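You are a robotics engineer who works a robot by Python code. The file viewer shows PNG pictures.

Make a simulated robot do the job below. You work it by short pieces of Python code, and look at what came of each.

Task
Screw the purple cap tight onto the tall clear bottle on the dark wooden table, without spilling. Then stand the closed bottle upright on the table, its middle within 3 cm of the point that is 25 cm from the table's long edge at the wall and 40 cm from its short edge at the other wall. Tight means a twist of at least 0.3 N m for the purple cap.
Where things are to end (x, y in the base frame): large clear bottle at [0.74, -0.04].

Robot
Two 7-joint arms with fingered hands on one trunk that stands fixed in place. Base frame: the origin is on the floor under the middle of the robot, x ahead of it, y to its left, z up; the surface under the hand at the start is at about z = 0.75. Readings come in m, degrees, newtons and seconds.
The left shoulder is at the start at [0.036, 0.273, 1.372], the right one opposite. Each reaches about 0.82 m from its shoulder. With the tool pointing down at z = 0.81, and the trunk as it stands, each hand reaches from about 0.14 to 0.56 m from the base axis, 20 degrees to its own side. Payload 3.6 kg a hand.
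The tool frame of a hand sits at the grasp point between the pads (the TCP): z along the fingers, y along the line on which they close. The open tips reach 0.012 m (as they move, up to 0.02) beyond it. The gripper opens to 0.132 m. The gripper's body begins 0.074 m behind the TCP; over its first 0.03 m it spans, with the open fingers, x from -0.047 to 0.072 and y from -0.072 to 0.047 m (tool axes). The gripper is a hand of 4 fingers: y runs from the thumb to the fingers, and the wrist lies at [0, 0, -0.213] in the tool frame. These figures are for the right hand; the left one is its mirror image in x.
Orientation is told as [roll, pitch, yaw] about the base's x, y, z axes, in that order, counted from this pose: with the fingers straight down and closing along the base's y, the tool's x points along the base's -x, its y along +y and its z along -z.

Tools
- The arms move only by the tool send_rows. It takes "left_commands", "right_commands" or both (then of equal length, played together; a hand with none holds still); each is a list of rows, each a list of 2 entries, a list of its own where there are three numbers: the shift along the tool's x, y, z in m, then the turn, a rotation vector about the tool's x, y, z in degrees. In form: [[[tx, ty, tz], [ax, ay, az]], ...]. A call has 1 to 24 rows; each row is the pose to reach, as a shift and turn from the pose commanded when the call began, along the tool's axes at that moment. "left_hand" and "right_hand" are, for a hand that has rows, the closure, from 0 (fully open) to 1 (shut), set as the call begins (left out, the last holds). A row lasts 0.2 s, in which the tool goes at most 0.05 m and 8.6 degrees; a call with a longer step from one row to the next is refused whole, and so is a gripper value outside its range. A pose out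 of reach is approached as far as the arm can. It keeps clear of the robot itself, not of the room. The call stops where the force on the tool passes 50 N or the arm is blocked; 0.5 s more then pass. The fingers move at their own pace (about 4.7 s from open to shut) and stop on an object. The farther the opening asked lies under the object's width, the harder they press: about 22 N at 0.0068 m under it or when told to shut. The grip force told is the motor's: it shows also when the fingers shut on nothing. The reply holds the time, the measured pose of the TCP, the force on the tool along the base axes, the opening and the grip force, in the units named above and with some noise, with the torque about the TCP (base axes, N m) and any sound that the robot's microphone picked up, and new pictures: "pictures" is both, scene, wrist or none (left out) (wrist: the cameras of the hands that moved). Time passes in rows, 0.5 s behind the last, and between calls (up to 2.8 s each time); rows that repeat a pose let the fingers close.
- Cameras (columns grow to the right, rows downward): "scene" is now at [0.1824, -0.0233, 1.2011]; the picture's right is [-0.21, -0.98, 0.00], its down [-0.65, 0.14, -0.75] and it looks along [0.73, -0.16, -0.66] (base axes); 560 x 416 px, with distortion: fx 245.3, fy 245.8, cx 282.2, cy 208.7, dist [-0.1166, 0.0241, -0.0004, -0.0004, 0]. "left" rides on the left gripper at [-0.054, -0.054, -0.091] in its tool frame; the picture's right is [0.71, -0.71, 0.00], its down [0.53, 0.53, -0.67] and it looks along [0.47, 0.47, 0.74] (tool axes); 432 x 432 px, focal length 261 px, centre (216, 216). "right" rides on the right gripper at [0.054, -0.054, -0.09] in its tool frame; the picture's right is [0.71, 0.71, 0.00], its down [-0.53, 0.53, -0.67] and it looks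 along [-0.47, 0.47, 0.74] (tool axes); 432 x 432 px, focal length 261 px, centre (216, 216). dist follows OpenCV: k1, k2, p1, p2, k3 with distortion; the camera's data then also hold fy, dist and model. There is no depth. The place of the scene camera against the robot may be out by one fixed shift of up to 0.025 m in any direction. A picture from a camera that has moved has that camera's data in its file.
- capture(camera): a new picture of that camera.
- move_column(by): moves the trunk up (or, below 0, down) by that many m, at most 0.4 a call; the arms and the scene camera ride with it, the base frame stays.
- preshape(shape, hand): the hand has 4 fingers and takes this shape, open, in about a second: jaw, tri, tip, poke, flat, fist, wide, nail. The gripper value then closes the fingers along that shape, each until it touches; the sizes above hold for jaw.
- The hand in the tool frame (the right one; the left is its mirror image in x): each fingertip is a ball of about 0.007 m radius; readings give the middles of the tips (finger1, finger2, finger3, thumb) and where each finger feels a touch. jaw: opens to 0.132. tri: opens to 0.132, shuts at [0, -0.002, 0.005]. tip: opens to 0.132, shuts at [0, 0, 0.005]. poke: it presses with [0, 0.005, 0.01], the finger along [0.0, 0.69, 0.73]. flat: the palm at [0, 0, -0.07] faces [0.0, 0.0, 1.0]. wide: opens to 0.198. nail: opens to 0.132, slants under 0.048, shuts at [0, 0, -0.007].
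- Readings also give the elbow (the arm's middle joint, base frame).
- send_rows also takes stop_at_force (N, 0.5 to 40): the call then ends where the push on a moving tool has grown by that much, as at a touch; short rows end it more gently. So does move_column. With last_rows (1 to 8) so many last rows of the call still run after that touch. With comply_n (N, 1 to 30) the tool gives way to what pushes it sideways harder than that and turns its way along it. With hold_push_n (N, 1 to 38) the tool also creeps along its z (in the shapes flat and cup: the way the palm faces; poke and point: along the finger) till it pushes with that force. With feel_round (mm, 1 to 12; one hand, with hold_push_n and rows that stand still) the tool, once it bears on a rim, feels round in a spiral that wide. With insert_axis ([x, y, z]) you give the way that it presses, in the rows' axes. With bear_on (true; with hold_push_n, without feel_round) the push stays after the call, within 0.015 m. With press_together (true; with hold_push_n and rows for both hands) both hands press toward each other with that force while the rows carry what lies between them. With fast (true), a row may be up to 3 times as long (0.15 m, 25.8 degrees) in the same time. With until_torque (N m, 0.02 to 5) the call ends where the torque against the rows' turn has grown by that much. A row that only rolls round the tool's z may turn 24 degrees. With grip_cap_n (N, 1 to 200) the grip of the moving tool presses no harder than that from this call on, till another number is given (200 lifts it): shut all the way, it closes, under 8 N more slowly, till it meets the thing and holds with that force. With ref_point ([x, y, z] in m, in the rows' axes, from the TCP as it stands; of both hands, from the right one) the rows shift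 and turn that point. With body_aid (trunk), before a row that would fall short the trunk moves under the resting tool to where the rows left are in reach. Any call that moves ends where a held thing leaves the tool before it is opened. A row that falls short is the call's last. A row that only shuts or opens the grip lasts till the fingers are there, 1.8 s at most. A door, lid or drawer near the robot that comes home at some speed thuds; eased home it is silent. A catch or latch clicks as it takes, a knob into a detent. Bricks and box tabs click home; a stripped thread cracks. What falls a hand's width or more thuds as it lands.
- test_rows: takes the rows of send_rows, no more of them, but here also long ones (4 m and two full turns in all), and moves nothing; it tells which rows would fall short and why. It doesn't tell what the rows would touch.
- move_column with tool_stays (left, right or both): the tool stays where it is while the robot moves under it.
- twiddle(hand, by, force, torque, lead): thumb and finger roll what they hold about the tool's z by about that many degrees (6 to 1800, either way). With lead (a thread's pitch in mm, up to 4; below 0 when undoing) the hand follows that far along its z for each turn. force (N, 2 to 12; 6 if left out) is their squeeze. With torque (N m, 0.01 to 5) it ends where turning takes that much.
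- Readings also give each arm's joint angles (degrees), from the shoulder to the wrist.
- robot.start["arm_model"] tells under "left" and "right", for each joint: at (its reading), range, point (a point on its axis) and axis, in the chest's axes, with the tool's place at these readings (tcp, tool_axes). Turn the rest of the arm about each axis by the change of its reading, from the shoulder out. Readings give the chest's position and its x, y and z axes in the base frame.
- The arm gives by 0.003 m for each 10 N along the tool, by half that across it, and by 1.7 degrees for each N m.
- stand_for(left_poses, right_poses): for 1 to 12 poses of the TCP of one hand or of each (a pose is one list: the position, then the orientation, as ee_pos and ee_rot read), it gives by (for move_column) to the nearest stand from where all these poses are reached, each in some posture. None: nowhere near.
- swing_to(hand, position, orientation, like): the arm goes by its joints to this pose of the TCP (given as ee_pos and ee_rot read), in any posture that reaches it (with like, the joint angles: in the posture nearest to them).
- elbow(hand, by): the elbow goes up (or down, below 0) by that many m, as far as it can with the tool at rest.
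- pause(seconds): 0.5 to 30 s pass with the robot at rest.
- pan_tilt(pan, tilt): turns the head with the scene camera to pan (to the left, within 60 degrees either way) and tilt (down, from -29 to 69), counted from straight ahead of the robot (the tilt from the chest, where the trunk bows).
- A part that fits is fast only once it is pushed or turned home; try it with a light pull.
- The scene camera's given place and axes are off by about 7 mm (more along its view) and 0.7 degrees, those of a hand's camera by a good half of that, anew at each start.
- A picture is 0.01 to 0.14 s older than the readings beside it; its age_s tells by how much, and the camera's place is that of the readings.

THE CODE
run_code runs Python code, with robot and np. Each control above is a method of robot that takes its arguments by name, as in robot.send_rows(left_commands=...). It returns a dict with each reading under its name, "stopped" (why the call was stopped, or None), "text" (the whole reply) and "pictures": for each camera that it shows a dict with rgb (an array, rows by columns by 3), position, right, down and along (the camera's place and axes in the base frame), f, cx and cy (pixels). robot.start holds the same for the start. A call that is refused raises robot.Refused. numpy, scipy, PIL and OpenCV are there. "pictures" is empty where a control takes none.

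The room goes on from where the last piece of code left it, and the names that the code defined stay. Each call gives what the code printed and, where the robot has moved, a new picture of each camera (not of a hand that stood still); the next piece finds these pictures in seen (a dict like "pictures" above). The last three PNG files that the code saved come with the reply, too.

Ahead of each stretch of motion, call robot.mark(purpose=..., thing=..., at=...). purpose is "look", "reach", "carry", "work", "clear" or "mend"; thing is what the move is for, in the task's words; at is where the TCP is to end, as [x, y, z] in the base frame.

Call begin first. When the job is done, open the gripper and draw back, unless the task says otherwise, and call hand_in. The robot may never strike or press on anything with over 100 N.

Request:
begin()

```text
The code runs in /workdir/runs/start0.
time: 0.0
left_ee_pos: [0.3216, 0.1496, 1.1357]
left_ee_rot: [0.0, 0.0, 0.0]
left_contact_force: [0.1, 0.4, 0.1]
left_moment: [-0.02, -0.02, -0.03]
left_opening: 0.132
left_grasp_force: 0.2
left_shape: jaw
left_fingertips: [[-0.073, 0.0003, 0.0046], [0.0003, 0.0727, 0.0055], [0.073, 0.0005, 0.0056], [0.0, -0.0729, 0.0041]]
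left_joint angles: [130.5, 42.1, -129.8, 129.0, 113.2, -37.1, 172.4]
left_elbow: [0.2703, 0.3288, 1.5699]
right_ee_pos: [0.3896, -0.152, 1.201]
right_ee_rot: [0.1, 0.1, 0.0]
right_contact_force: [0.3, -0.2, -0.1]
right_moment: [-0.01, 0.04, 0.02]
right_opening: 0.1317
right_grasp_force: 0.1
right_shape: jaw
right_fingertips: [[0.072, 0.0006, 0.0057], [0.0005, 0.0726, 0.0049], [-0.0723, 0.0002, 0.0049], [-0.0002, -0.0724, 0.0057]]
right_joint angles: [78.5, 48.8, -57.6, 114.0, 94.4, -100.9, -9.1]
right_elbow: [0.3162, -0.4262, 1.3577]
trunk travel left (down, up): [-0.616, 0.059]
chest position: [0.0013, -0.0006, 1.3396]
chest axes: [[1.0, -0.0001, -0.0018], [0.0001, 1.0, 0.0], [0.0018, 0.0, 1.0]]
head pan, tilt: [-12.4, 41.5]
at 0 s; pictures: scene, right, left
```

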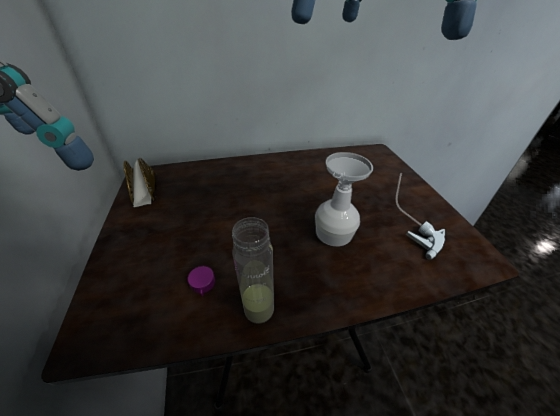

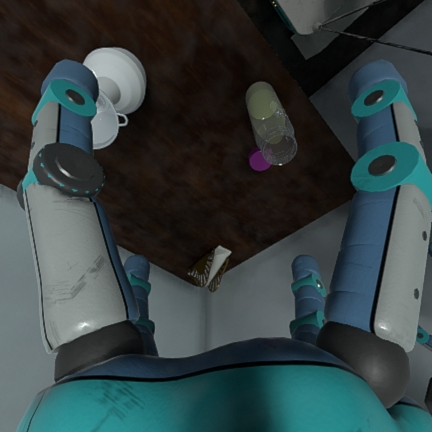

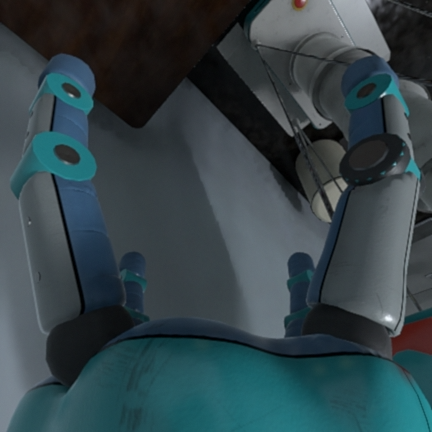

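```python
import cv2, json
from PIL import Image
S=robot.start
print(S.keys())
for k,v in S['pictures'].items():
    print(k,{a:(b if a!='rgb' else b.shape) for a,b in v.items()})
print(json.dumps(S['arm_model'],default=str))
def save(name,img,box=None,s=3):
    if box: img=img[box[1]:box[3],box[0]:box[2]]
    im=cv2.resize(img,None,fx=s,fy=s,interpolation=cv2.INTER_CUBIC)
    Image.fromarray(im).save(name)
def gam(img,g=0.6): return (255*(img/255.)**g).astype(np.uint8)
save('a.png',gam(S['pictures']['scene']['rgb']),None,2.5)
save('b.png',gam(S['pictures']['scene']['rgb']),(170,200,310,340),7)
save('c.png',gam(S['pictures']['right']['rgb']),(215,65,335,185),8)
print([m for m in dir(robot) if not m.startswith('_')])
```

```text
dict_keys(['stopped', 'text', 'time', 'left_ee_pos', 'left_ee_rot', 'left_contact_force', 'left_moment', 'left_opening', 'left_grasp_force', 'left_shape', 'left_fingertips', 'left_joint angles', 'left_elbow', 'right_ee_pos', 'right_ee_rot', 'right_contact_force', 'right_moment', 'right_opening', 'right_grasp_force', 'right_shape', 'right_fingertips', 'right_joint angles', 'right_elbow', 'trunk travel left (down, up)', 'chest position', 'chest axes', 'head pan, tilt', 'pictures', 'arm_model'])
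scene {'position': array([ 0.1824, -0.0233,  1.2011]), 'right': array([-2.140e-01, -9.768e-01,  2.000e-04]), 'down': array([-0.648 ,  0.1418, -0.7484]), 'along': array([ 0.731 , -0.1602, -0.6633]), 'f': 245.3, 'cx': 282.2, 'cy': 208.7, 'fy': 245.8, 'dist': array([-0.1166,  0.0241, -0.0004, -0.0004,  0.    ]), 'model': 'radial', 'age_s': 0.03, 'rgb': (416, 560, 3)}
right {'position': array([ 0.337 , -0.2046,  1.292 ]), 'right': array([-0.7077,  0.7065,  0.0019]), 'down': array([0.5268, 0.5261, 0.6676]), 'along': array([ 0.4706,  0.4735, -0.7445]), 'f': 260.7, 'cx': 216.0, 'cy': 216.0, 'age_s': 0.023, 'rgb': (432, 432, 3)}
left {'position': array([0.3746, 0.0947, 1.2269]), 'right': array([-0.7075, -0.7068,  0.0019]), 'down': array([-0.5247,  0.5271,  0.6684]), 'along': array([-0.4734,  0.4719, -0.7437]), 'f': 260.7, 'cx': 216.0, 'cy': 216.0, 'age_s': 0.052, 'rgb': (432, 432, 3)}
{"left": {"at": [130.55, 42.11, -129.78, 129.03, 113.24, -37.08, 172.4], "range": [[-66.0, 170.0], [-23.0, 147.0], [-147.0, 147.0], [2.0, 144.0], [-164.0, 164.0], [-115.0, 115.0], [-172.0, 172.0]], "point": [[0.0188, 0.2146, 0.0015], [0.0341, 0.2728, 0.0332], [0.0985, 0.2942, 0.0976], [0.2682, 0.327, 0.2343], [0.3035, 0.2664, 0.1678], [0.3193, 0.1493, 0.0116], [0.3194, 0.1493, -0.0434]], "axis": [[0.0003, -0.9553, -0.2955], [-0.6507, -0.2245, 0.7254], [-0.6885, -0.2283, -0.6883], [0.2952, 0.7787, -0.5536], [-0.0811, 0.5977, 0.7976], [-0.9912, -0.1322, -0.0017], [-0.0017, 0.0001, 1.0]], "slides": [false, false, false, false, false, false, false], "tcp": [0.3197, 0.1493, -0.2013], "tool_axes": [[-1.0, 0.0001, -0.0017], [0.0001, 1.0, -0.0001], [0.0017, -0.0001, -1.0]]}, "right": {"at": [78.48, 48.83, -57.64, 114.03, 94.41, -100.89, -9.11], "range": [[-66.0, 170.0], [-23.0, 147.0], [-147.0, 147.0], [2.0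, 144.0], [-164.0, 164.0], [-115.0, 115.0], [-172.0, 172.0]], "point": [[0.0188, -0.2146, 0.0015], [0.0385, -0.2778, 0.0169], [0.1166, -0.3295, 0.0163], [0.3146, -0.4261, 0.0208], [0.3575, -0.3417, 0.0405], [0.3877, -0.1518, 0.0776], [0.3878, -0.1518, 0.0226]], "axis": [[-0.0003, -0.9553, 0.2955], [-0.199, -0.2896, -0.9362], [0.8342, -0.5514, -0.0067], [-0.1072, -0.1742, 0.9789], [0.1545, 0.9697, 0.1895], [0.9875, -0.1576, 0.0016], [0.0017, 0.0002, -1.0]], "slides": [false, false, false, false, false, false, false], "tcp": [0.3881, -0.1518, -0.1353], "tool_axes": [[-1.0, -0.0007, -0.0017], [-0.0007, 1.0, 0.0002], [0.0017, 0.0002, -1.0]]}}
['Refused', 'start']
at 0 s; pictures: a.png, b.png, c.png
```

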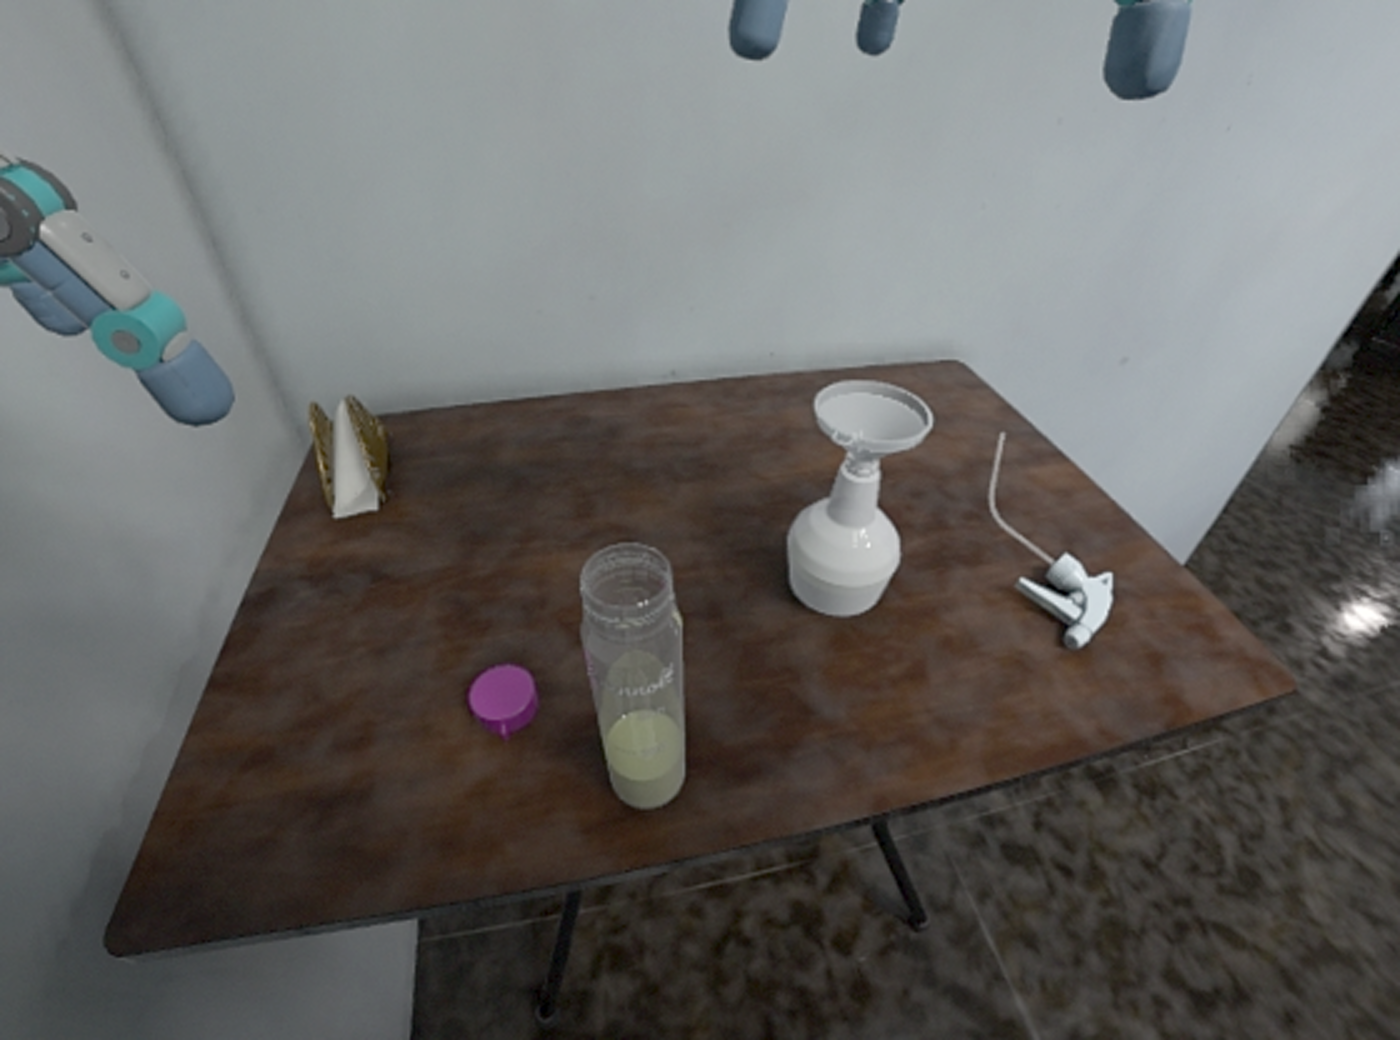

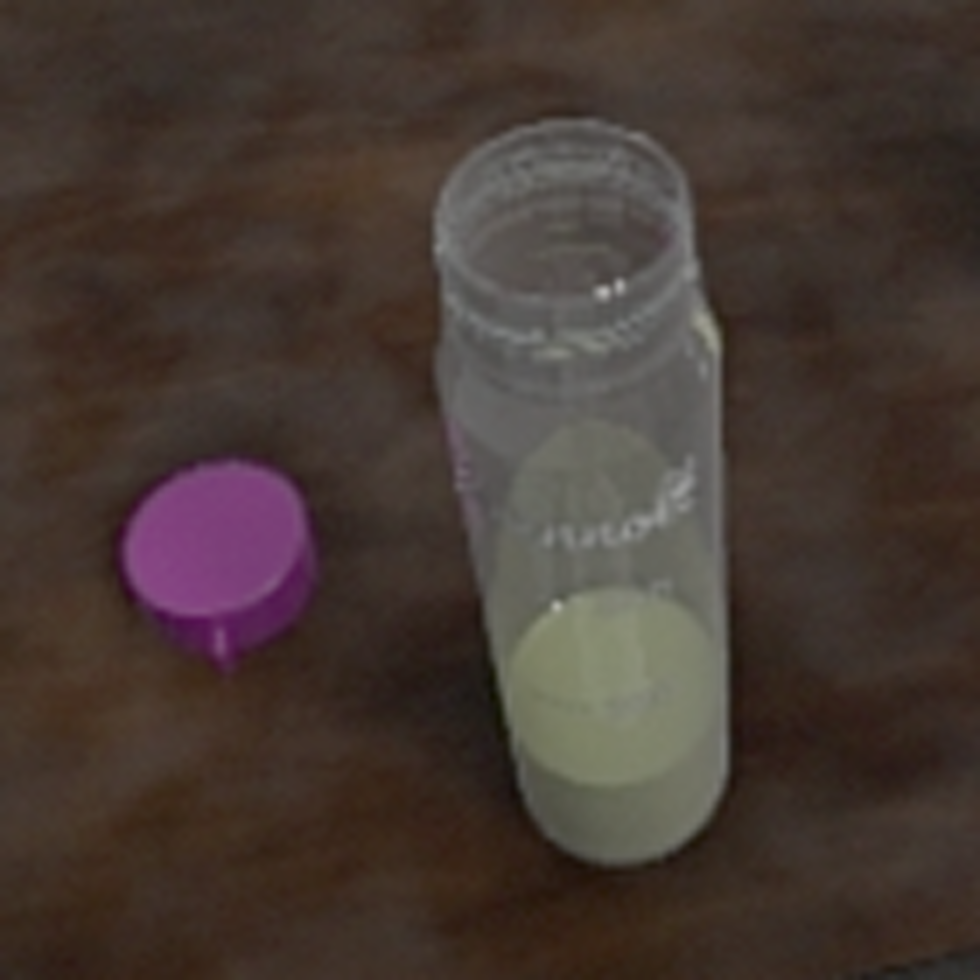

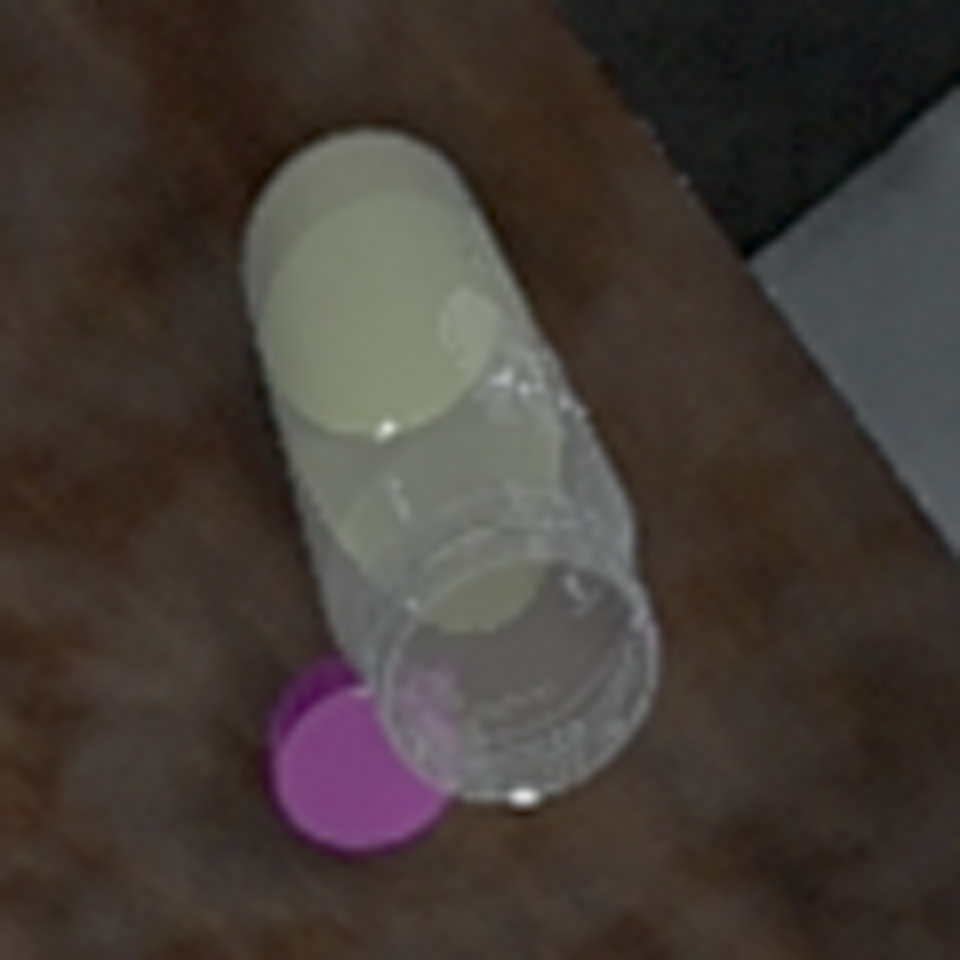

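```python
from scipy.spatial.transform import Rotation as Rot
from scipy.optimize import least_squares
def camR(c): return np.array([c['right'],c['down'],c['along']],float)
def K(c): return np.array([[c['f'],0,c['cx']],[0,c.get('fy',c['f']),c['cy']],[0,0,1.]])
def D(c): return np.array(c.get('dist',np.zeros(5)),float)
def proj(c,P):
    P=np.atleast_2d(np.array(P,float)); q=(P-c['position'])@camR(c).T
    return cv2.projectPoints(q,np.zeros(3),np.zeros(3),K(c),D(c))[0][:,0]
def ray(c,uv):
    n=cv2.undistortPointsIter(np.array(uv,float).reshape(-1,1,2),K(c),D(c),None,None,(3,50,1e-9))[0,0]
    d=np.array([n[0],n[1],1])@camR(c); return d/np.linalg.norm(d)
def onz(c,uv,z):
    d=ray(c,uv); return c['position']+d*(z-c['position'][2])/d[2]
def tri(obs):
    A=np.zeros((3,3));b=np.zeros(3)
    for c,uv in obs:
        d=ray(c,uv);M=np.eye(3)-np.outer(d,d);A+=M;b+=M@c['position']
    p=np.linalg.solve(A,b)
    return p,[float(np.linalg.norm(np.cross(p-c['position'],ray(c,uv)))) for c,uv in obs]
sc=S['pictures']['scene'];rc=S['pictures']['right'];lc=S['pictures']['left']
np.set_printoptions(precision=4,suppress=True)
f=lambda x,y,b,s:(b[0]+(x+.5)/s-.5,b[1]+(y+.5)/s-.5)
print('mouth',tri([(sc,f(565,210,(170,200),7)),(rc,f(520,680,(215,65),8))]))
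print('liquid',tri([(sc,f(615,686,(170,200),7)),(rc,f(380,313,(215,65),8))]))
print('captop',tri([(sc,f(217,538,(170,200),7)),(rc,f(365,768,(215,65),8))]))
for uv in [(43,379),(520,276),(384,144),(127,168)]: print(onz(sc,uv,.75))
print('base front',onz(sc,f(620,865,(170,200),7),.75), onz(rc,f(345,130,(215,65),8),.75))
print('spray',onz(sc,(337,245),.75))
print('corner',onz(lc,(138,128),.75))
imgs=[robot.capture(camera='scene') for i in range(6)]
print(imgs[0].keys(), imgs[-1]['text'])
avg=np.mean([i['pictures']['scene']['rgb'] for i in imgs],0)
save('a.png',gam(avg),(180,258,225,303),20)
save('b.png',gam(avg),(220,210,290,330),8)
```

```text
mouth (array([ 0.3931, -0.0302,  0.9823]), [0.0010457803736484911, 0.0010457803736484425])
liquid (array([ 0.3943, -0.0287,  0.8105]), [0.0029512689870718374, 0.00295126898707184])
captop (array([0.4761, 0.075 , 0.7836]), [0.0034939104174263056, 0.0034939104174262626])
[0.344  0.3528 0.75  ]
[ 0.3325 -0.6199  0.75  ]
[ 0.9807 -0.6266  0.75  ]
[1.0165 0.3699 0.75  ]
base front [ 0.3778 -0.0207  0.75  ] [ 0.3789 -0.0487  0.75  ]
spray [ 0.5237 -0.2325  0.75  ]
corner [0.333  0.3432 0.75  ]
dict_keys(['stopped', 'text', 'taken', 'pictures']) taken
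at 0 s; pictures: a.png, b.png
```

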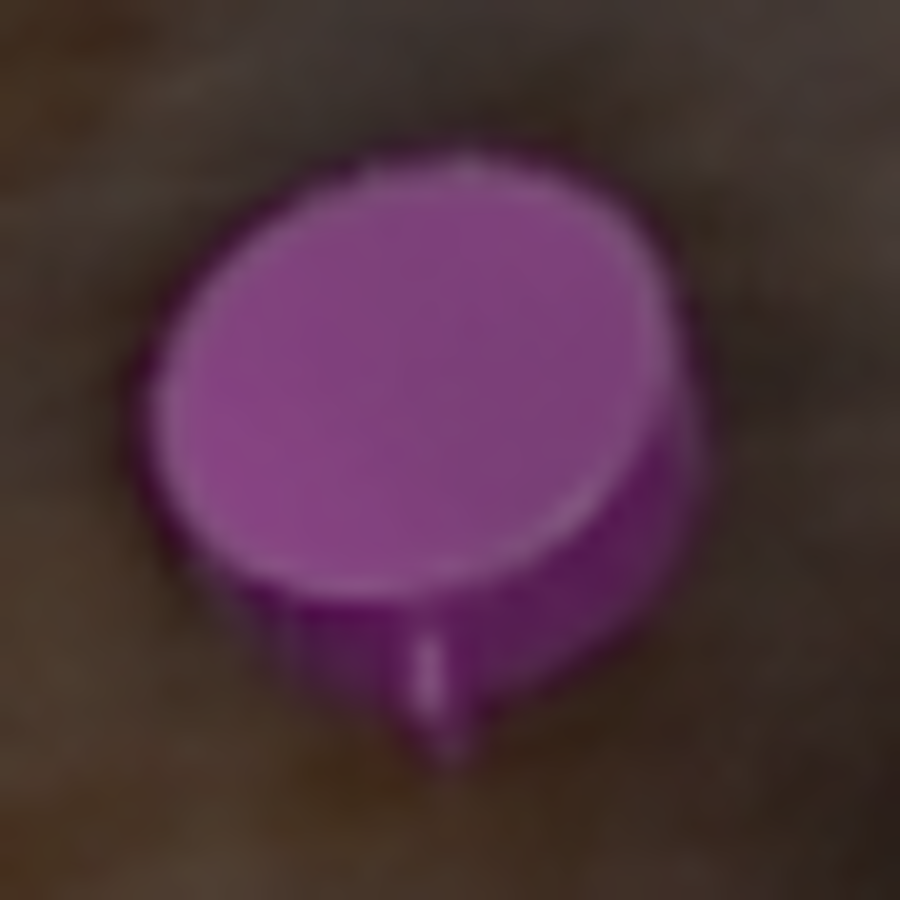

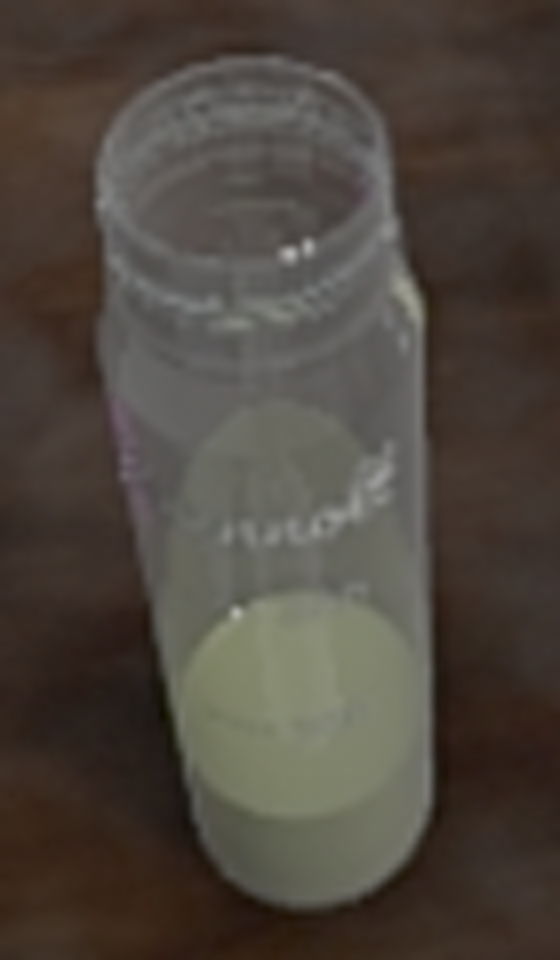

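```python
for uv in [(166.5,370),(165,412)]: print('wall foot sc',onz(sc,uv,0))
for uv in [(187,78),(250,162),(300,230)]: print('wall foot lc',onz(lc,uv,0))
for uv in [(309,97),(350,66)]: print('wall foot rc',onz(rc,uv,0))
print('back wall foot',onz(sc,(474,226),0),onz(sc,(559,102),0))
print('funnel',tri([(sc,(349,166)),(rc,(93,120))]))
AM=S['arm_model']
def fk(side,q,chest=None):
    m=AM[side]; ch=np.array(S['chest position'] if chest is None else chest); A=np.array(S['chest axes']).T
    R=np.eye(3);t=np.zeros(3);pts=[]
    for i in range(7):
        p=np.array(m['point'][i]);a=np.array(m['axis'][i]);a=a/np.linalg.norm(a)
        pts.append(ch+A@(R@p+t))
        Ri=Rot.from_rotvec(a*np.radians(q[i]-m['at'][i])).as_matrix()
        t=t+R@(p-Ri@p);R=R@Ri
    return ch+A@(R@np.array(m['tcp'])+t),A@R@np.array(m['tool_axes']).T,np.array(pts)
print(fk('left',S['left_joint angles']))
R0=np.diag([-1.,1,-1])
def rpy2R(r): return Rot.from_euler('xyz',r,degrees=True).as_matrix()@R0
def R2rpy(R): return Rot.from_matrix(R@R0.T).as_euler('xyz',degrees=True)
im=cv2.resize(gam(sc['rgb']),None,fx=2.5,fy=2.5,interpolation=cv2.INTER_CUBIC)
for s in ['left','right']:
    P=np.array(S[s+'_ee_pos'])+np.array(S[s+'_fingertips'])@rpy2R(S[s+'_ee_rot']).T
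    print(s,proj(sc,P))
    for u in proj(sc,P): cv2.circle(im,tuple(int(x) for x in (u+.5)*2.5),4,(255,0,0),-1)
Image.fromarray(im).save('a.png')
save('b.png',gam(lc['rgb']),None,2.2)
save('c.png',gam(rc['rgb']),None,2.2)
```

```text
wall foot sc [0.5645 0.4174 0.    ]
wall foot sc [0.4026 0.4111 0.    ]
wall foot lc [0.2439 0.3982 0.    ]
wall foot lc [-0.2612  0.4711  0.    ]
wall foot lc [-0.8911  0.5674  0.    ]
wall foot rc [0.3095 0.3935 0.    ]
wall foot rc [0.1121 0.4072 0.    ]
back wall foot [ 1.0186 -1.6455  0.    ] [ 3.4266 -6.3291  0.    ]
funnel (array([ 0.536 , -0.2244,  0.9644]), [0.003200164449914455, 0.003200164449914504])
(array([0.3208, 0.1489, 1.1374]), array([[-1.    ,  0.0001, -0.0003],
       [ 0.0001,  1.    ,  0.0005],
       [ 0.0003,  0.0005, -1.    ]]), array([[0.0201, 0.214 , 1.3411],
       [0.0355, 0.2722, 1.3727],
       [0.1001, 0.2936, 1.437 ],
       [0.2701, 0.3264, 1.5732],
       [0.3053, 0.2658, 1.5066],
       [0.3208, 0.1488, 1.3503],
       [0.3208, 0.1488, 1.2953]]))
left [[  17.1206  133.6311]
 [-437.0518  202.4401]
 [-723.5087  399.0138]
 [  66.1043  167.8442]]
right [[452.5917  28.232 ]
 [296.8626  15.3077]
 [347.1603  14.6886]
 [457.9911  24.8315]]
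at 0 s; pictures: a.png, b.png, c.png
```

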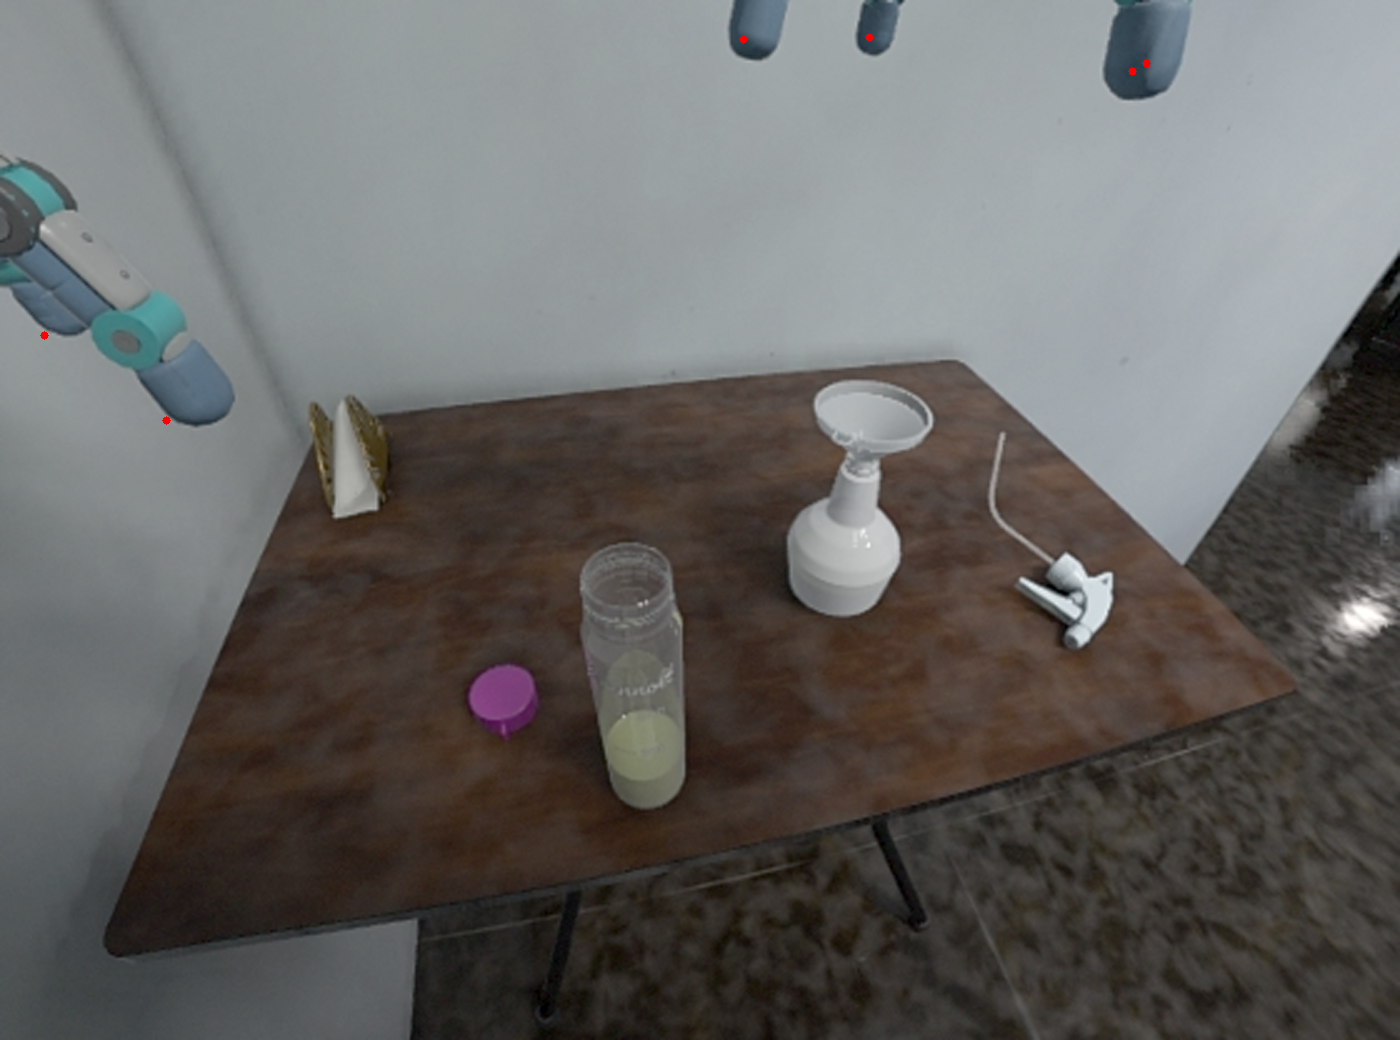

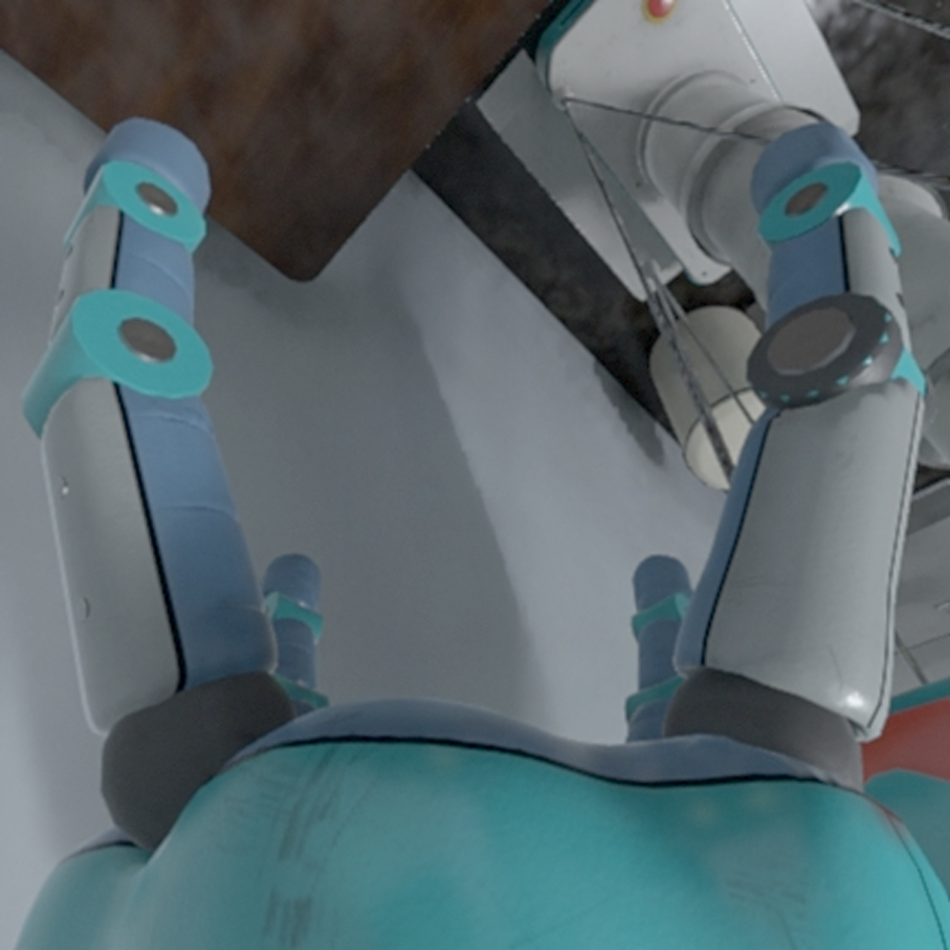

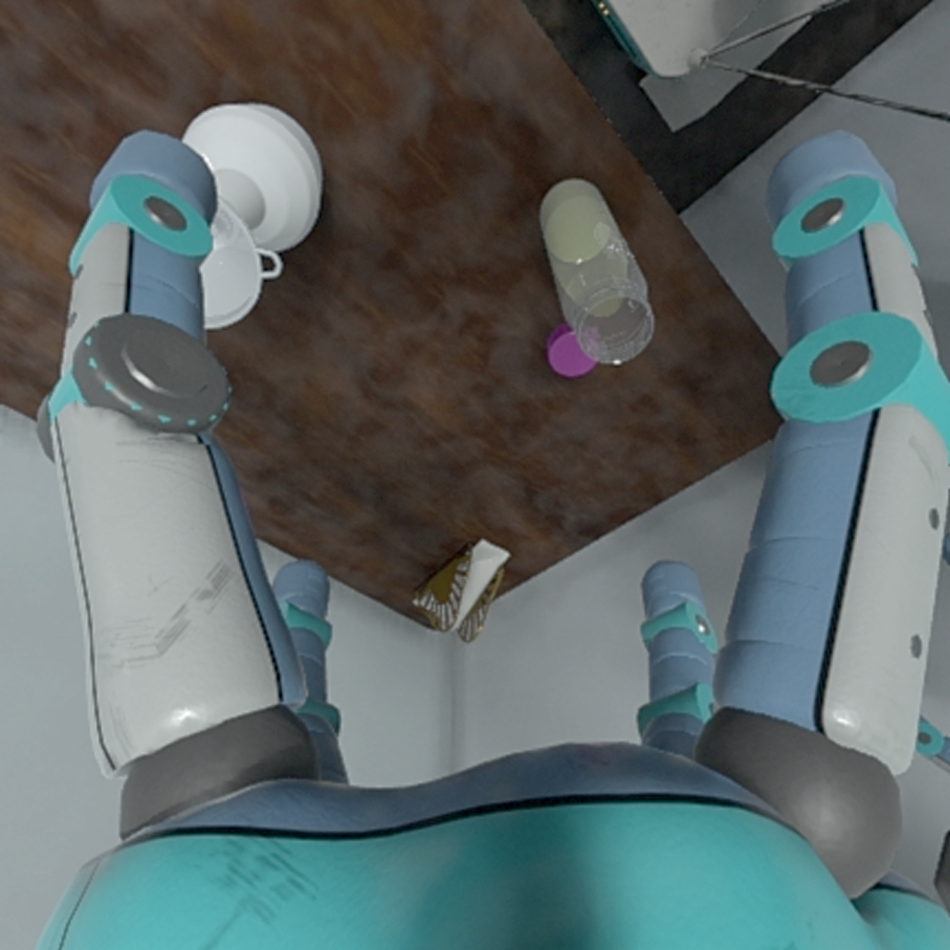

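```python
print('lug',onz(sc,(202,296),.762),onz(sc,(201,290),.775),'cap',onz(sc,(200.3,276.3),.7836))
def sideR(az,roll):
    a=np.radians(az); z=np.array([np.cos(a),np.sin(a),0]); x=np.array([0,0,1.]); y=np.cross(z,x)
    return np.array([x,y,z]).T@Rot.from_euler('z',roll,degrees=True).as_matrix()
def downR(yaw): return rpy2R([0,0,yaw])
def pose(p,R): return [float(x) for x in list(p)+list(R2rpy(R))]
for roll in [45,135,-45,-135]:
    R=sideR(50,roll); print(roll,'cam offset',R@np.array([.054,-.054,0]))
    try:
        r=robot.stand_for(left_poses=[pose([.476,.075,.77],downR(-45)),pose([.394,-.03,1.03],downR(-45))],right_poses=[pose([.394,-.03,.87],sideR(50,roll)),pose([.74,-.04,.87],sideR(15,roll))]);print(r['text'])
    except Exception as e: print(e)
def ikpath(side,q0,poses,chest):
    q=np.array(q0,float); rng=np.array(AM[side]['range']); out=[]
    for p,R in poses:
        for it in range(15):
            P,RR,pts=fk(side,q,chest)
            e=np.r_[p-P,0.3*Rot.from_matrix(R@RR.T).as_rotvec()]
            if np.linalg.norm(e)<2e-4: break
            J=np.zeros((6,7))
            for i in range(7):
                dq=q.copy();dq[i]+=.01;P2,R2,_=fk(side,dq,chest)
                J[:,i]=np.r_[P2-P,0.3*Rot.from_matrix(R2@RR.T).as_rotvec()]/np.radians(.01)
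            d=np.degrees(J.T@np.linalg.solve(J@J.T+1e-4*np.eye(6),e))
            bad=((q+d>rng[:,1])|(q+d<rng[:,0]))
            if bad.any():
                J[:,bad]=0; d=np.degrees(J.T@np.linalg.solve(J@J.T+1e-4*np.eye(6),e))
            q=np.clip(q+d,rng[:,0],rng[:,1])
        out.append((q.copy(),np.linalg.norm(e),pts[3]))
    return out
def interp(p0,Ra,p1,Rb,n):
    rv=Rot.from_matrix(Rb@Ra.T).as_rotvec()
    return [(np.array(p0)+(np.array(p1)-np.array(p0))*t,Rot.from_rotvec(rv*t).as_matrix()@Ra) for t in np.arange(1,n+1)/n]
for dz in [-.2,-.27]:
    ch=np.array(S['chest position'])+[0,0,dz]
    p0=np.array(S['left_ee_pos'])+[0,0,dz]
    W=[(p0,downR(0)),([.476,.075,.88],downR(-45)),([.476,.075,.77],downR(-45)),([.476,.075,1.03],downR(-45)),([.394,-.03,1.03],downR(-45)),([.394,-.03,.98],downR(-45))]
    q=S['left_joint angles']
    for a,b in zip(W,W[1:]):
        o=ikpath('left',q,interp(*a,*b,8),ch);q=o[-1][0];print(dz,'L',np.round(q),round(o[-1][1],4),o[-1][2])
    for roll in [45,135,-45,-135]:
        p0=np.array(S['right_ee_pos'])+[0,0,dz]
        W=[(p0,downR(0)),([.33,-.11,.88],sideR(50,roll)),([.394,-.03,.88],sideR(50,roll)),([.74,-.04,.88],sideR(15,roll))]
        q=S['right_joint angles']; print('angle',np.degrees(Rot.from_matrix(W[1][1]@W[0][1].T).magnitude()))
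        for a,b in zip(W,W[1:]):
            o=ikpath('right',q,interp(*a,*b,12),ch);q=o[-1][0];print(dz,'R',roll,np.round(q),round(o[-1][1],4),o[-1][2])
```

```text
lug [0.4478 0.0797 0.762 ] [0.4535 0.0787 0.775 ] cap [0.4795 0.0785 0.7836]
45 cam offset [-0.     -0.      0.0764]
by: -0.3
135 cam offset [ 0.0585 -0.0491  0.    ]
by: -0.3
-45 cam offset [-0.0585  0.0491 -0.    ]
by: -0.3
-135 cam offset [-0.      0.     -0.0764]
by: -0.3
-0.2 L [ 106.   28. -115.   84.  117.  -55.  108.] 0.0 [0.3425 0.2818 1.2452]
-0.2 L [  95.   20. -119.   75.  112.  -48.  108.] 0.0 [0.3531 0.2602 1.1684]
-0.2 L [ 118.   35. -108.   84.  126.  -71.  104.] 0.0 [0.3109 0.2997 1.3208]
-0.2 L [ 125.   23. -103.   88.  130.  -67.  119.] 0.0 [0.2981 0.2262 1.3376]
-0.2 L [ 121.   21. -107.   89.  126.  -61.  121.] 0.0001 [0.3093 0.218  1.3159]
angle 176.46502721078488
-0.2 R 45 [ -8.  45. -41. 128. 127.   1.  34.] 0.0 [ 0.0017 -0.4888  0.9052]
-0.2 R 45 [ 15.  37. -55. 118. 133.  14.  33.] 0.0002 [ 0.1168 -0.4461  0.8902]
-0.2 R 45 [ 55.  -1. -33.  29.  78.  20.  91.] 0.0 [ 0.2887 -0.2156  0.9748]
angle 122.9275338165448
-0.2 R 135 [  -9.   43.  -39.  128.   62.   -1. -171.] 0.0 [-0.0046 -0.4835  0.9012]
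-0.2 R 135 [  -2.   20.  -35.  117.   52.  -17. -171.] 0.0002 [ 0.0331 -0.3722  0.8408]
-0.2 R 135 [  53.   -8.   -5.   29.   35.   14. -165.] 0.0001 [ 0.2772 -0.1956  0.9674]
angle 117.15647387911046
-0.2 R -45 [ -9.  43. -40. 128.  51.  -1.  20.] 0.0001 [-0.0036 -0.4844  0.9019]
-0.2 R -45 [  0.  22. -38. 117.  45. -14.  18.] 0.0002 [ 0.0432 -0.385   0.8455]
-0.2 R -45 [53. -9. -1. 29. 27. 13. 19.] 0.0001 [ 0.2759 -0.1925  0.9672]
angle 90.1090139353313
-0.2 R -135 [ -27.  -13.   -1.  127.   74.  -65. -123.] 0.0001 [-0.0876 -0.2065  0.8555]
-0.2 R -135 [ -17.  -21.   -8.  116.   61.  -58. -123.] 0.0002 [-0.0301 -0.1666  0.8542]
-0.2 R -135 [ 55.  -2. -30.  29.  75.  19. -89.] 0.0 [ 0.2875 -0.2139  0.9737]
-0.27 L [ 112.   32. -111.   86.  121.  -62.  106.] 0.0 [0.3288 0.2924 1.2148]
-0.27 L [ 102.   25. -117.   82.  115.  -52.  109.] 0.0 [0.3482 0.2739 1.15  ]
-0.27 L [ 123.   37. -105.   78.  131.  -80.  100.] 0.0 [0.2951 0.2985 1.2765]
-0.27 L [ 130.   26. -101.   83.  135.  -76.  115.] 0.0 [0.2795 0.2308 1.2949]
-0.27 L [ 127.   24. -103.   87.  132.  -69.  118.] 0.0001 [0.2915 0.2271 1.2778]
angle 176.46502721078488
-0.27 R 45 [ 13.  62. -58. 141. 126.  23.  49.] 0.0002 [ 0.0928 -0.5431  0.9104]
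-0.27 R 45 [ 32.  46. -67. 129. 141.  31.  40.] 0.0002 [ 0.1925 -0.4752  0.8872]
-0.27 R 45 [ 58.  11. -52.  51. 132.  28.  56.] 0.0 [ 0.3088 -0.2713  0.924 ]
angle 122.9275338165448
-0.27 R 135 [ -16.   26.  -20.  140.   60.  -30. -172.] 0.0 [-0.0477 -0.4067  0.7906]
-0.27 R 135 [  -4.    8.  -26.  127.   45.  -37. -167.] 0.0 [ 0.0239 -0.315   0.7593]
-0.27 R 135 [  49.  -17.   16.   50.   11.   -5. -163.] 0.0002 [ 0.2537 -0.1663  0.8843]
angle 117.15647387911046
-0.27 R -45 [-10.  40. -30. 140.  39. -17.  36.] 0.0001 [-0.0096 -0.4715  0.8222]
-0.27 R -45 [  3.  21. -34. 128.  31. -27.  36.] 0.0 [ 0.0604 -0.3776  0.7748]
-0.27 R -45 [ 49. -15.  12.  50.  -5.  -5.  37.] 0.0 [ 0.2555 -0.1729  0.8826]
angle 90.1090139353313
-0.27 R -135 [ -24.  -13.   -2.  139.   66.  -68. -107.] 0.0001 [-0.0703 -0.2063  0.78  ]
-0.27 R -135 [ -14.  -22.  -11.  127.   51.  -62. -107.] 0.0 [-0.0142 -0.1614  0.7842]
-0.27 R -135 [ 50. -18.  20.  50.  27.  -6. -93.] 0.0 [ 0.252  -0.1586  0.8872]
at 0 s; pictures: scene
```

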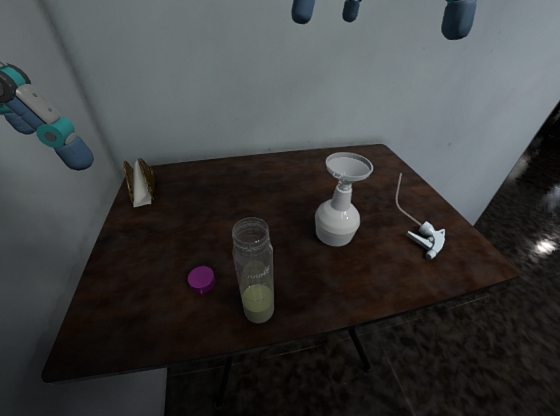

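```python
last=S
def cur(side,r=None):
    r=r or last
    return np.array(r[side+'_ee_pos'],float),rpy2R(r[side+'_ee_rot'])
CMD={s:cur(s) for s in ['left','right']}
def rows(side,poses,base=None):
    p0,Ra=base or CMD[side]
    return [[[float(x) for x in Ra.T@(np.array(p)-p0)],[float(x) for x in np.degrees(Rot.from_matrix(Ra.T@R).as_rotvec())]] for p,R in poses]
def prof(n,a=True,b=True):
    v=np.ones(n);k=min(3,n//3)
    for i in range(k):
        if a: v[i]=(i+1)/(k+1)
        if b: v[-1-i]=(i+1)/(k+1)
    return np.cumsum(v)/v.sum()
def path(A,B,n,via=(),ts=None):
    (p0,Ra),(p1,Rb)=A,B
    C=[np.array(x,float) for x in [p0,*via,p1]]
    def bez(t):
        c=C
        while len(c)>1: c=[(1-t)*u+t*v for u,v in zip(c,c[1:])]
        return c[0]
    u=np.linspace(0,1,200);P=np.array([bez(t) for t in u]);L=np.r_[0,np.cumsum(np.linalg.norm(np.diff(P,axis=0),axis=1)+1e-12)];L/=L[-1]
    rv=Rot.from_matrix(Rb@Ra.T).as_rotvec()
    return [(bez(np.interp(t,L,u)),Rot.from_rotvec(rv*t).as_matrix()@Ra) for t in (prof(n) if ts is None else ts)]
LOG=[]
def go(L=None,R=None,show=True,**kw):
    global last
    a={}
    if L: a['left_commands']=rows('left',L)
    if R: a['right_commands']=rows('right',R)
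    r=robot.send_rows(**a,**kw); last=r; LOG.append(r)
    for s,P in (('left',L),('right',R)):
        if P: CMD[s]=(np.array(P[-1][0]),P[-1][1]) if not r['stopped'] and 'hold_push_n' not in kw else cur(s,r)
    if show: print(r['text'])
    return r
def test(L=None,R=None):
    a={}
    if L: a['left_commands']=rows('left',L)
    if R: a['right_commands']=rows('right',R)
    print(robot.test_rows(**a)['text'])
B=np.array([.394,-.03]);AZ=60
RR=sideR(AZ,-45)
Lp=path(CMD['left'],([.478,.085,1.10],downR(-42)),18)
Rp=path(CMD['right'],(np.r_[B,1.10]-.078*RR[:,2],RR),18)
test(Lp,Rp)
for s,P in (('left',Lp),('right',Rp)):
    for o in ikpath(s,S[s+'_joint angles'],P,None)[::2]: print(s,np.round(o[0]),o[2])
```

```text
every row is in reach
left fingertips at the last pose, as now bent (base frame): [[0.531, 0.036, 1.096], [0.526, 0.139, 1.096], [0.423, 0.134, 1.096], [0.428, 0.03, 1.096]]
right fingertips at the last pose, as now bent (base frame): [[0.313, -0.068, 1.152], [0.401, -0.119, 1.153], [0.401, -0.119, 1.051], [0.313, -0.067, 1.05]]
left [ 130.   42. -130.  128.  113.  -37.  171.] [0.2725 0.3263 1.5705]
left [ 128.   41. -128.  125.  114.  -39.  166.] [0.2795 0.326  1.5619]
left [ 125.   40. -126.  120.  115.  -42.  158.] [0.2903 0.3245 1.5479]
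left [ 121.   39. -124.  115.  116.  -44.  150.] [0.3003 0.3219 1.5335]
left [ 118.   38. -122.  109.  116.  -47.  142.] [0.3096 0.318  1.5188]
left [ 116.   36. -120.  103.  117.  -49.  133.] [0.3183 0.313  1.5037]
left [ 113.   34. -118.   97.  118.  -52.  125.] [0.3261 0.3066 1.4881]
left [ 110.   32. -116.   91.  118.  -55.  116.] [0.3332 0.2986 1.472 ]
left [ 108.   31. -115.   86.  118.  -56.  111.] [0.3372 0.2929 1.4617]
right [ 77.  49. -57. 114.  94. -99.  -9.] [ 0.3138 -0.4306  1.3551]
right [ 72.  52. -54. 116.  95. -93.  -6.] [ 0.301  -0.4507  1.3387]
right [ 63.  56. -49. 120.  94. -82.  -3.] [ 0.2749 -0.481   1.3105]
right [ 53.  60. -45. 124.  93. -69.   0.] [ 0.2423 -0.5069  1.2806]
right [ 41.  62. -41. 127.  91. -56.   2.] [ 0.2051 -0.5254  1.2493]
right [ 29.  61. -39. 129.  87. -42.   4.] [ 0.1655 -0.5343  1.2154]
right [ 18.  58. -38. 129.  85. -29.   3.] [ 0.1245 -0.5312  1.1778]
right [  8.  52. -38. 127.  89. -17.  -5.] [ 0.0829 -0.515   1.139 ]
right [  1.  44. -36. 125. 100. -14. -20.] [ 0.0473 -0.489   1.1062]
at 0 s; pictures: scene
```

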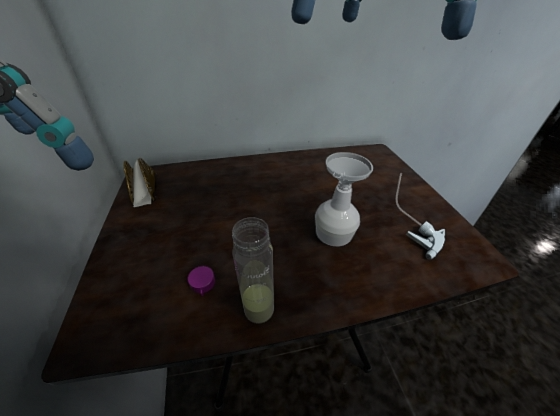

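```python
robot.mark(purpose="reach",thing="purple cap and tall clear bottle",at=[0.478,0.08,0.775])
r1=go(Lp[:6],Rp[:6],pictures='both')
if r1['left_elbow'][1]<0.335 and not r1['stopped']:
    r2=go(Lp[6:],Rp[6:],pictures='both',left_hand=0.3)
```

```text
time: 2.5
left_ee_pos: [0.3664, 0.129, 1.1257]
left_ee_rot: [-0.1, 0.1, -12.6]
left_contact_force: [-0.2, 0.3, -0.2]
left_moment: [0.03, 0.0, 0.0]
left_opening: 0.132
left_grasp_force: 0.1
left_shape: jaw
left_fingertips: [[-0.073, 0.0003, 0.0046], [0.0003, 0.0727, 0.0055], [0.073, 0.0005, 0.0056], [0.0, -0.0729, 0.0041]]
left_joint angles: [123.1, 40.3, -124.5, 117.7, 115.2, -43.4, 154.3]
left_elbow: [0.2951, 0.3242, 1.5398]
right_ee_pos: [0.3783, -0.1352, 1.1722]
right_ee_rot: [27.4, 7.7, -16.0]
right_contact_force: [-0.1, 0.0, 0.3]
right_moment: [0.01, 0.0, -0.03]
right_opening: 0.1317
right_grasp_force: 0.1
right_shape: jaw
right_fingertips: [[0.072, 0.0006, 0.0057], [0.0005, 0.0726, 0.0049], [-0.0723, 0.0002, 0.0049], [-0.0002, -0.0724, 0.0057]]
right_joint angles: [58.2, 58.3, -46.6, 122.4, 93.7, -76.1, -0.5]
right_elbow: [0.2618, -0.4936, 1.2938]
left joints allow a turn about the tool's z of: [330.0, -50.0]
right joints allow a turn about the tool's z of: [170.0, -170.0]
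trunk travel left (down, up): [-0.616, 0.059]
chest position: [0.0011, -0.0008, 1.3396]
chest axes: [[1.0, 0.0, -0.0017], [0.0, 1.0, 0.0002], [0.0017, -0.0002, 1.0]]
head pan, tilt: [-12.4, 41.5]
time: 5.2
left_ee_pos: [0.4758, 0.085, 1.1012]
left_ee_rot: [-0.2, 0.3, -42.2]
left_contact_force: [-0.1, -0.2, 0.0]
left_moment: [0.01, 0.01, -0.01]
left_opening: 0.0907
left_grasp_force: 0.0
left_shape: jaw
left_fingertips: [[-0.0518, 0.0002, 0.0048], [-0.0001, 0.0526, 0.0059], [0.0517, 0.0005, 0.0059], [0.0008, -0.0531, 0.0048]]
left_joint angles: [108.1, 30.4, -114.0, 85.8, 118.3, -57.3, 109.9]
left_elbow: [0.3385, 0.2928, 1.4607]
right_ee_pos: [0.3533, -0.0977, 1.1015]
right_ee_rot: [89.9, 45.1, -29.9]
right_contact_force: [-0.5, -1.7, 0.4]
right_moment: [0.01, -0.01, 0.02]
right_opening: 0.1317
right_grasp_force: 0.1
right_shape: jaw
right_fingertips: [[0.072, 0.0006, 0.0057], [0.0005, 0.0726, 0.0049], [-0.0723, 0.0002, 0.0049], [-0.0002, -0.0724, 0.0057]]
right_joint angles: [-1.5, 42.1, -33.9, 124.9, 100.9, -15.1, -22.2]
right_elbow: [0.0351, -0.4795, 1.0992]
left joints allow a turn about the tool's z of: [280.0, -90.0]
right joints allow a turn about the tool's z of: [250.0, -150.0]
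trunk travel left (down, up): [-0.616, 0.059]
chest position: [0.002, 0.0007, 1.3401]
chest axes: [[1.0, 0.0, -0.0017], [0.0, 1.0, 0.0], [0.0017, 0.0, 1.0]]
head pan, tilt: [-12.4, 41.5]
at 5 s; pictures: scene, right, left
```

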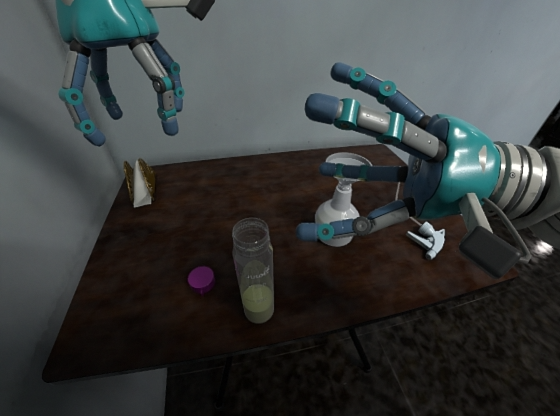

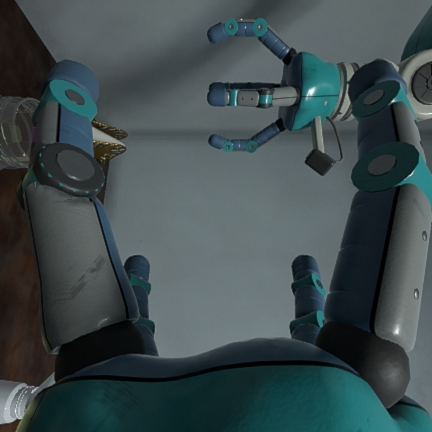

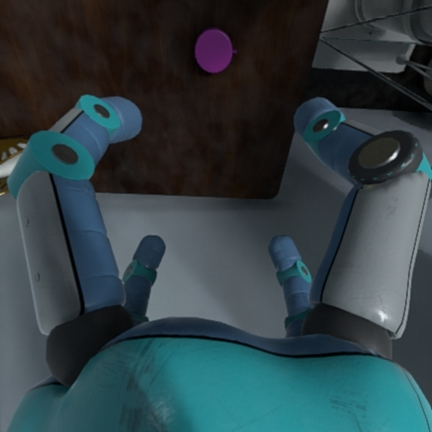

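```python
v2=dict(seen)
save('a.png',gam(v2['left']['rgb']),(180,15,250,85),12)
save('b.png',gam(r1['pictures']['right']['rgb']),None,2.3)
im=cv2.resize(gam(v2['scene']['rgb']),None,fx=2.5,fy=2.5,interpolation=cv2.INTER_CUBIC)
def tips(s,r=None):
    r=r or last
    return np.array(r[s+'_ee_pos'])+np.array(r[s+'_fingertips'])@rpy2R(r[s+'_ee_rot']).T
for s in ['left','right']:
    for u in proj(v2['scene'],tips(s)): cv2.circle(im,tuple(int(x) for x in (u+.5)*2.5),3,(255,0,0),-1)
Image.fromarray(im).save('c.png')
print(tri([(v2['left'],(213,50)),(sc,(200.3,276.3))]))
print(tri([(v2['left'],(213,50)),(rc,f(365,768,(215,65),8))]))
print('cam body',tri([(v2['scene'],(202,3)),(v2['right'],(320,162))]), v2['left']['position'])
```

```text
(array([0.4789, 0.0782, 0.7844]), [4.780567266799746e-05, 4.7805672668019356e-05])
(array([0.4788, 0.0814, 0.7654]), [5.637704432321663e-05, 5.63770443233175e-05])
cam body (array([ 0.4699, -0.0093,  1.2046]), [0.00276890980188252, 0.002768909801882571]) [0.4797 0.0092 1.1932]
at 5 s; pictures: a.png, b.png, c.png
```

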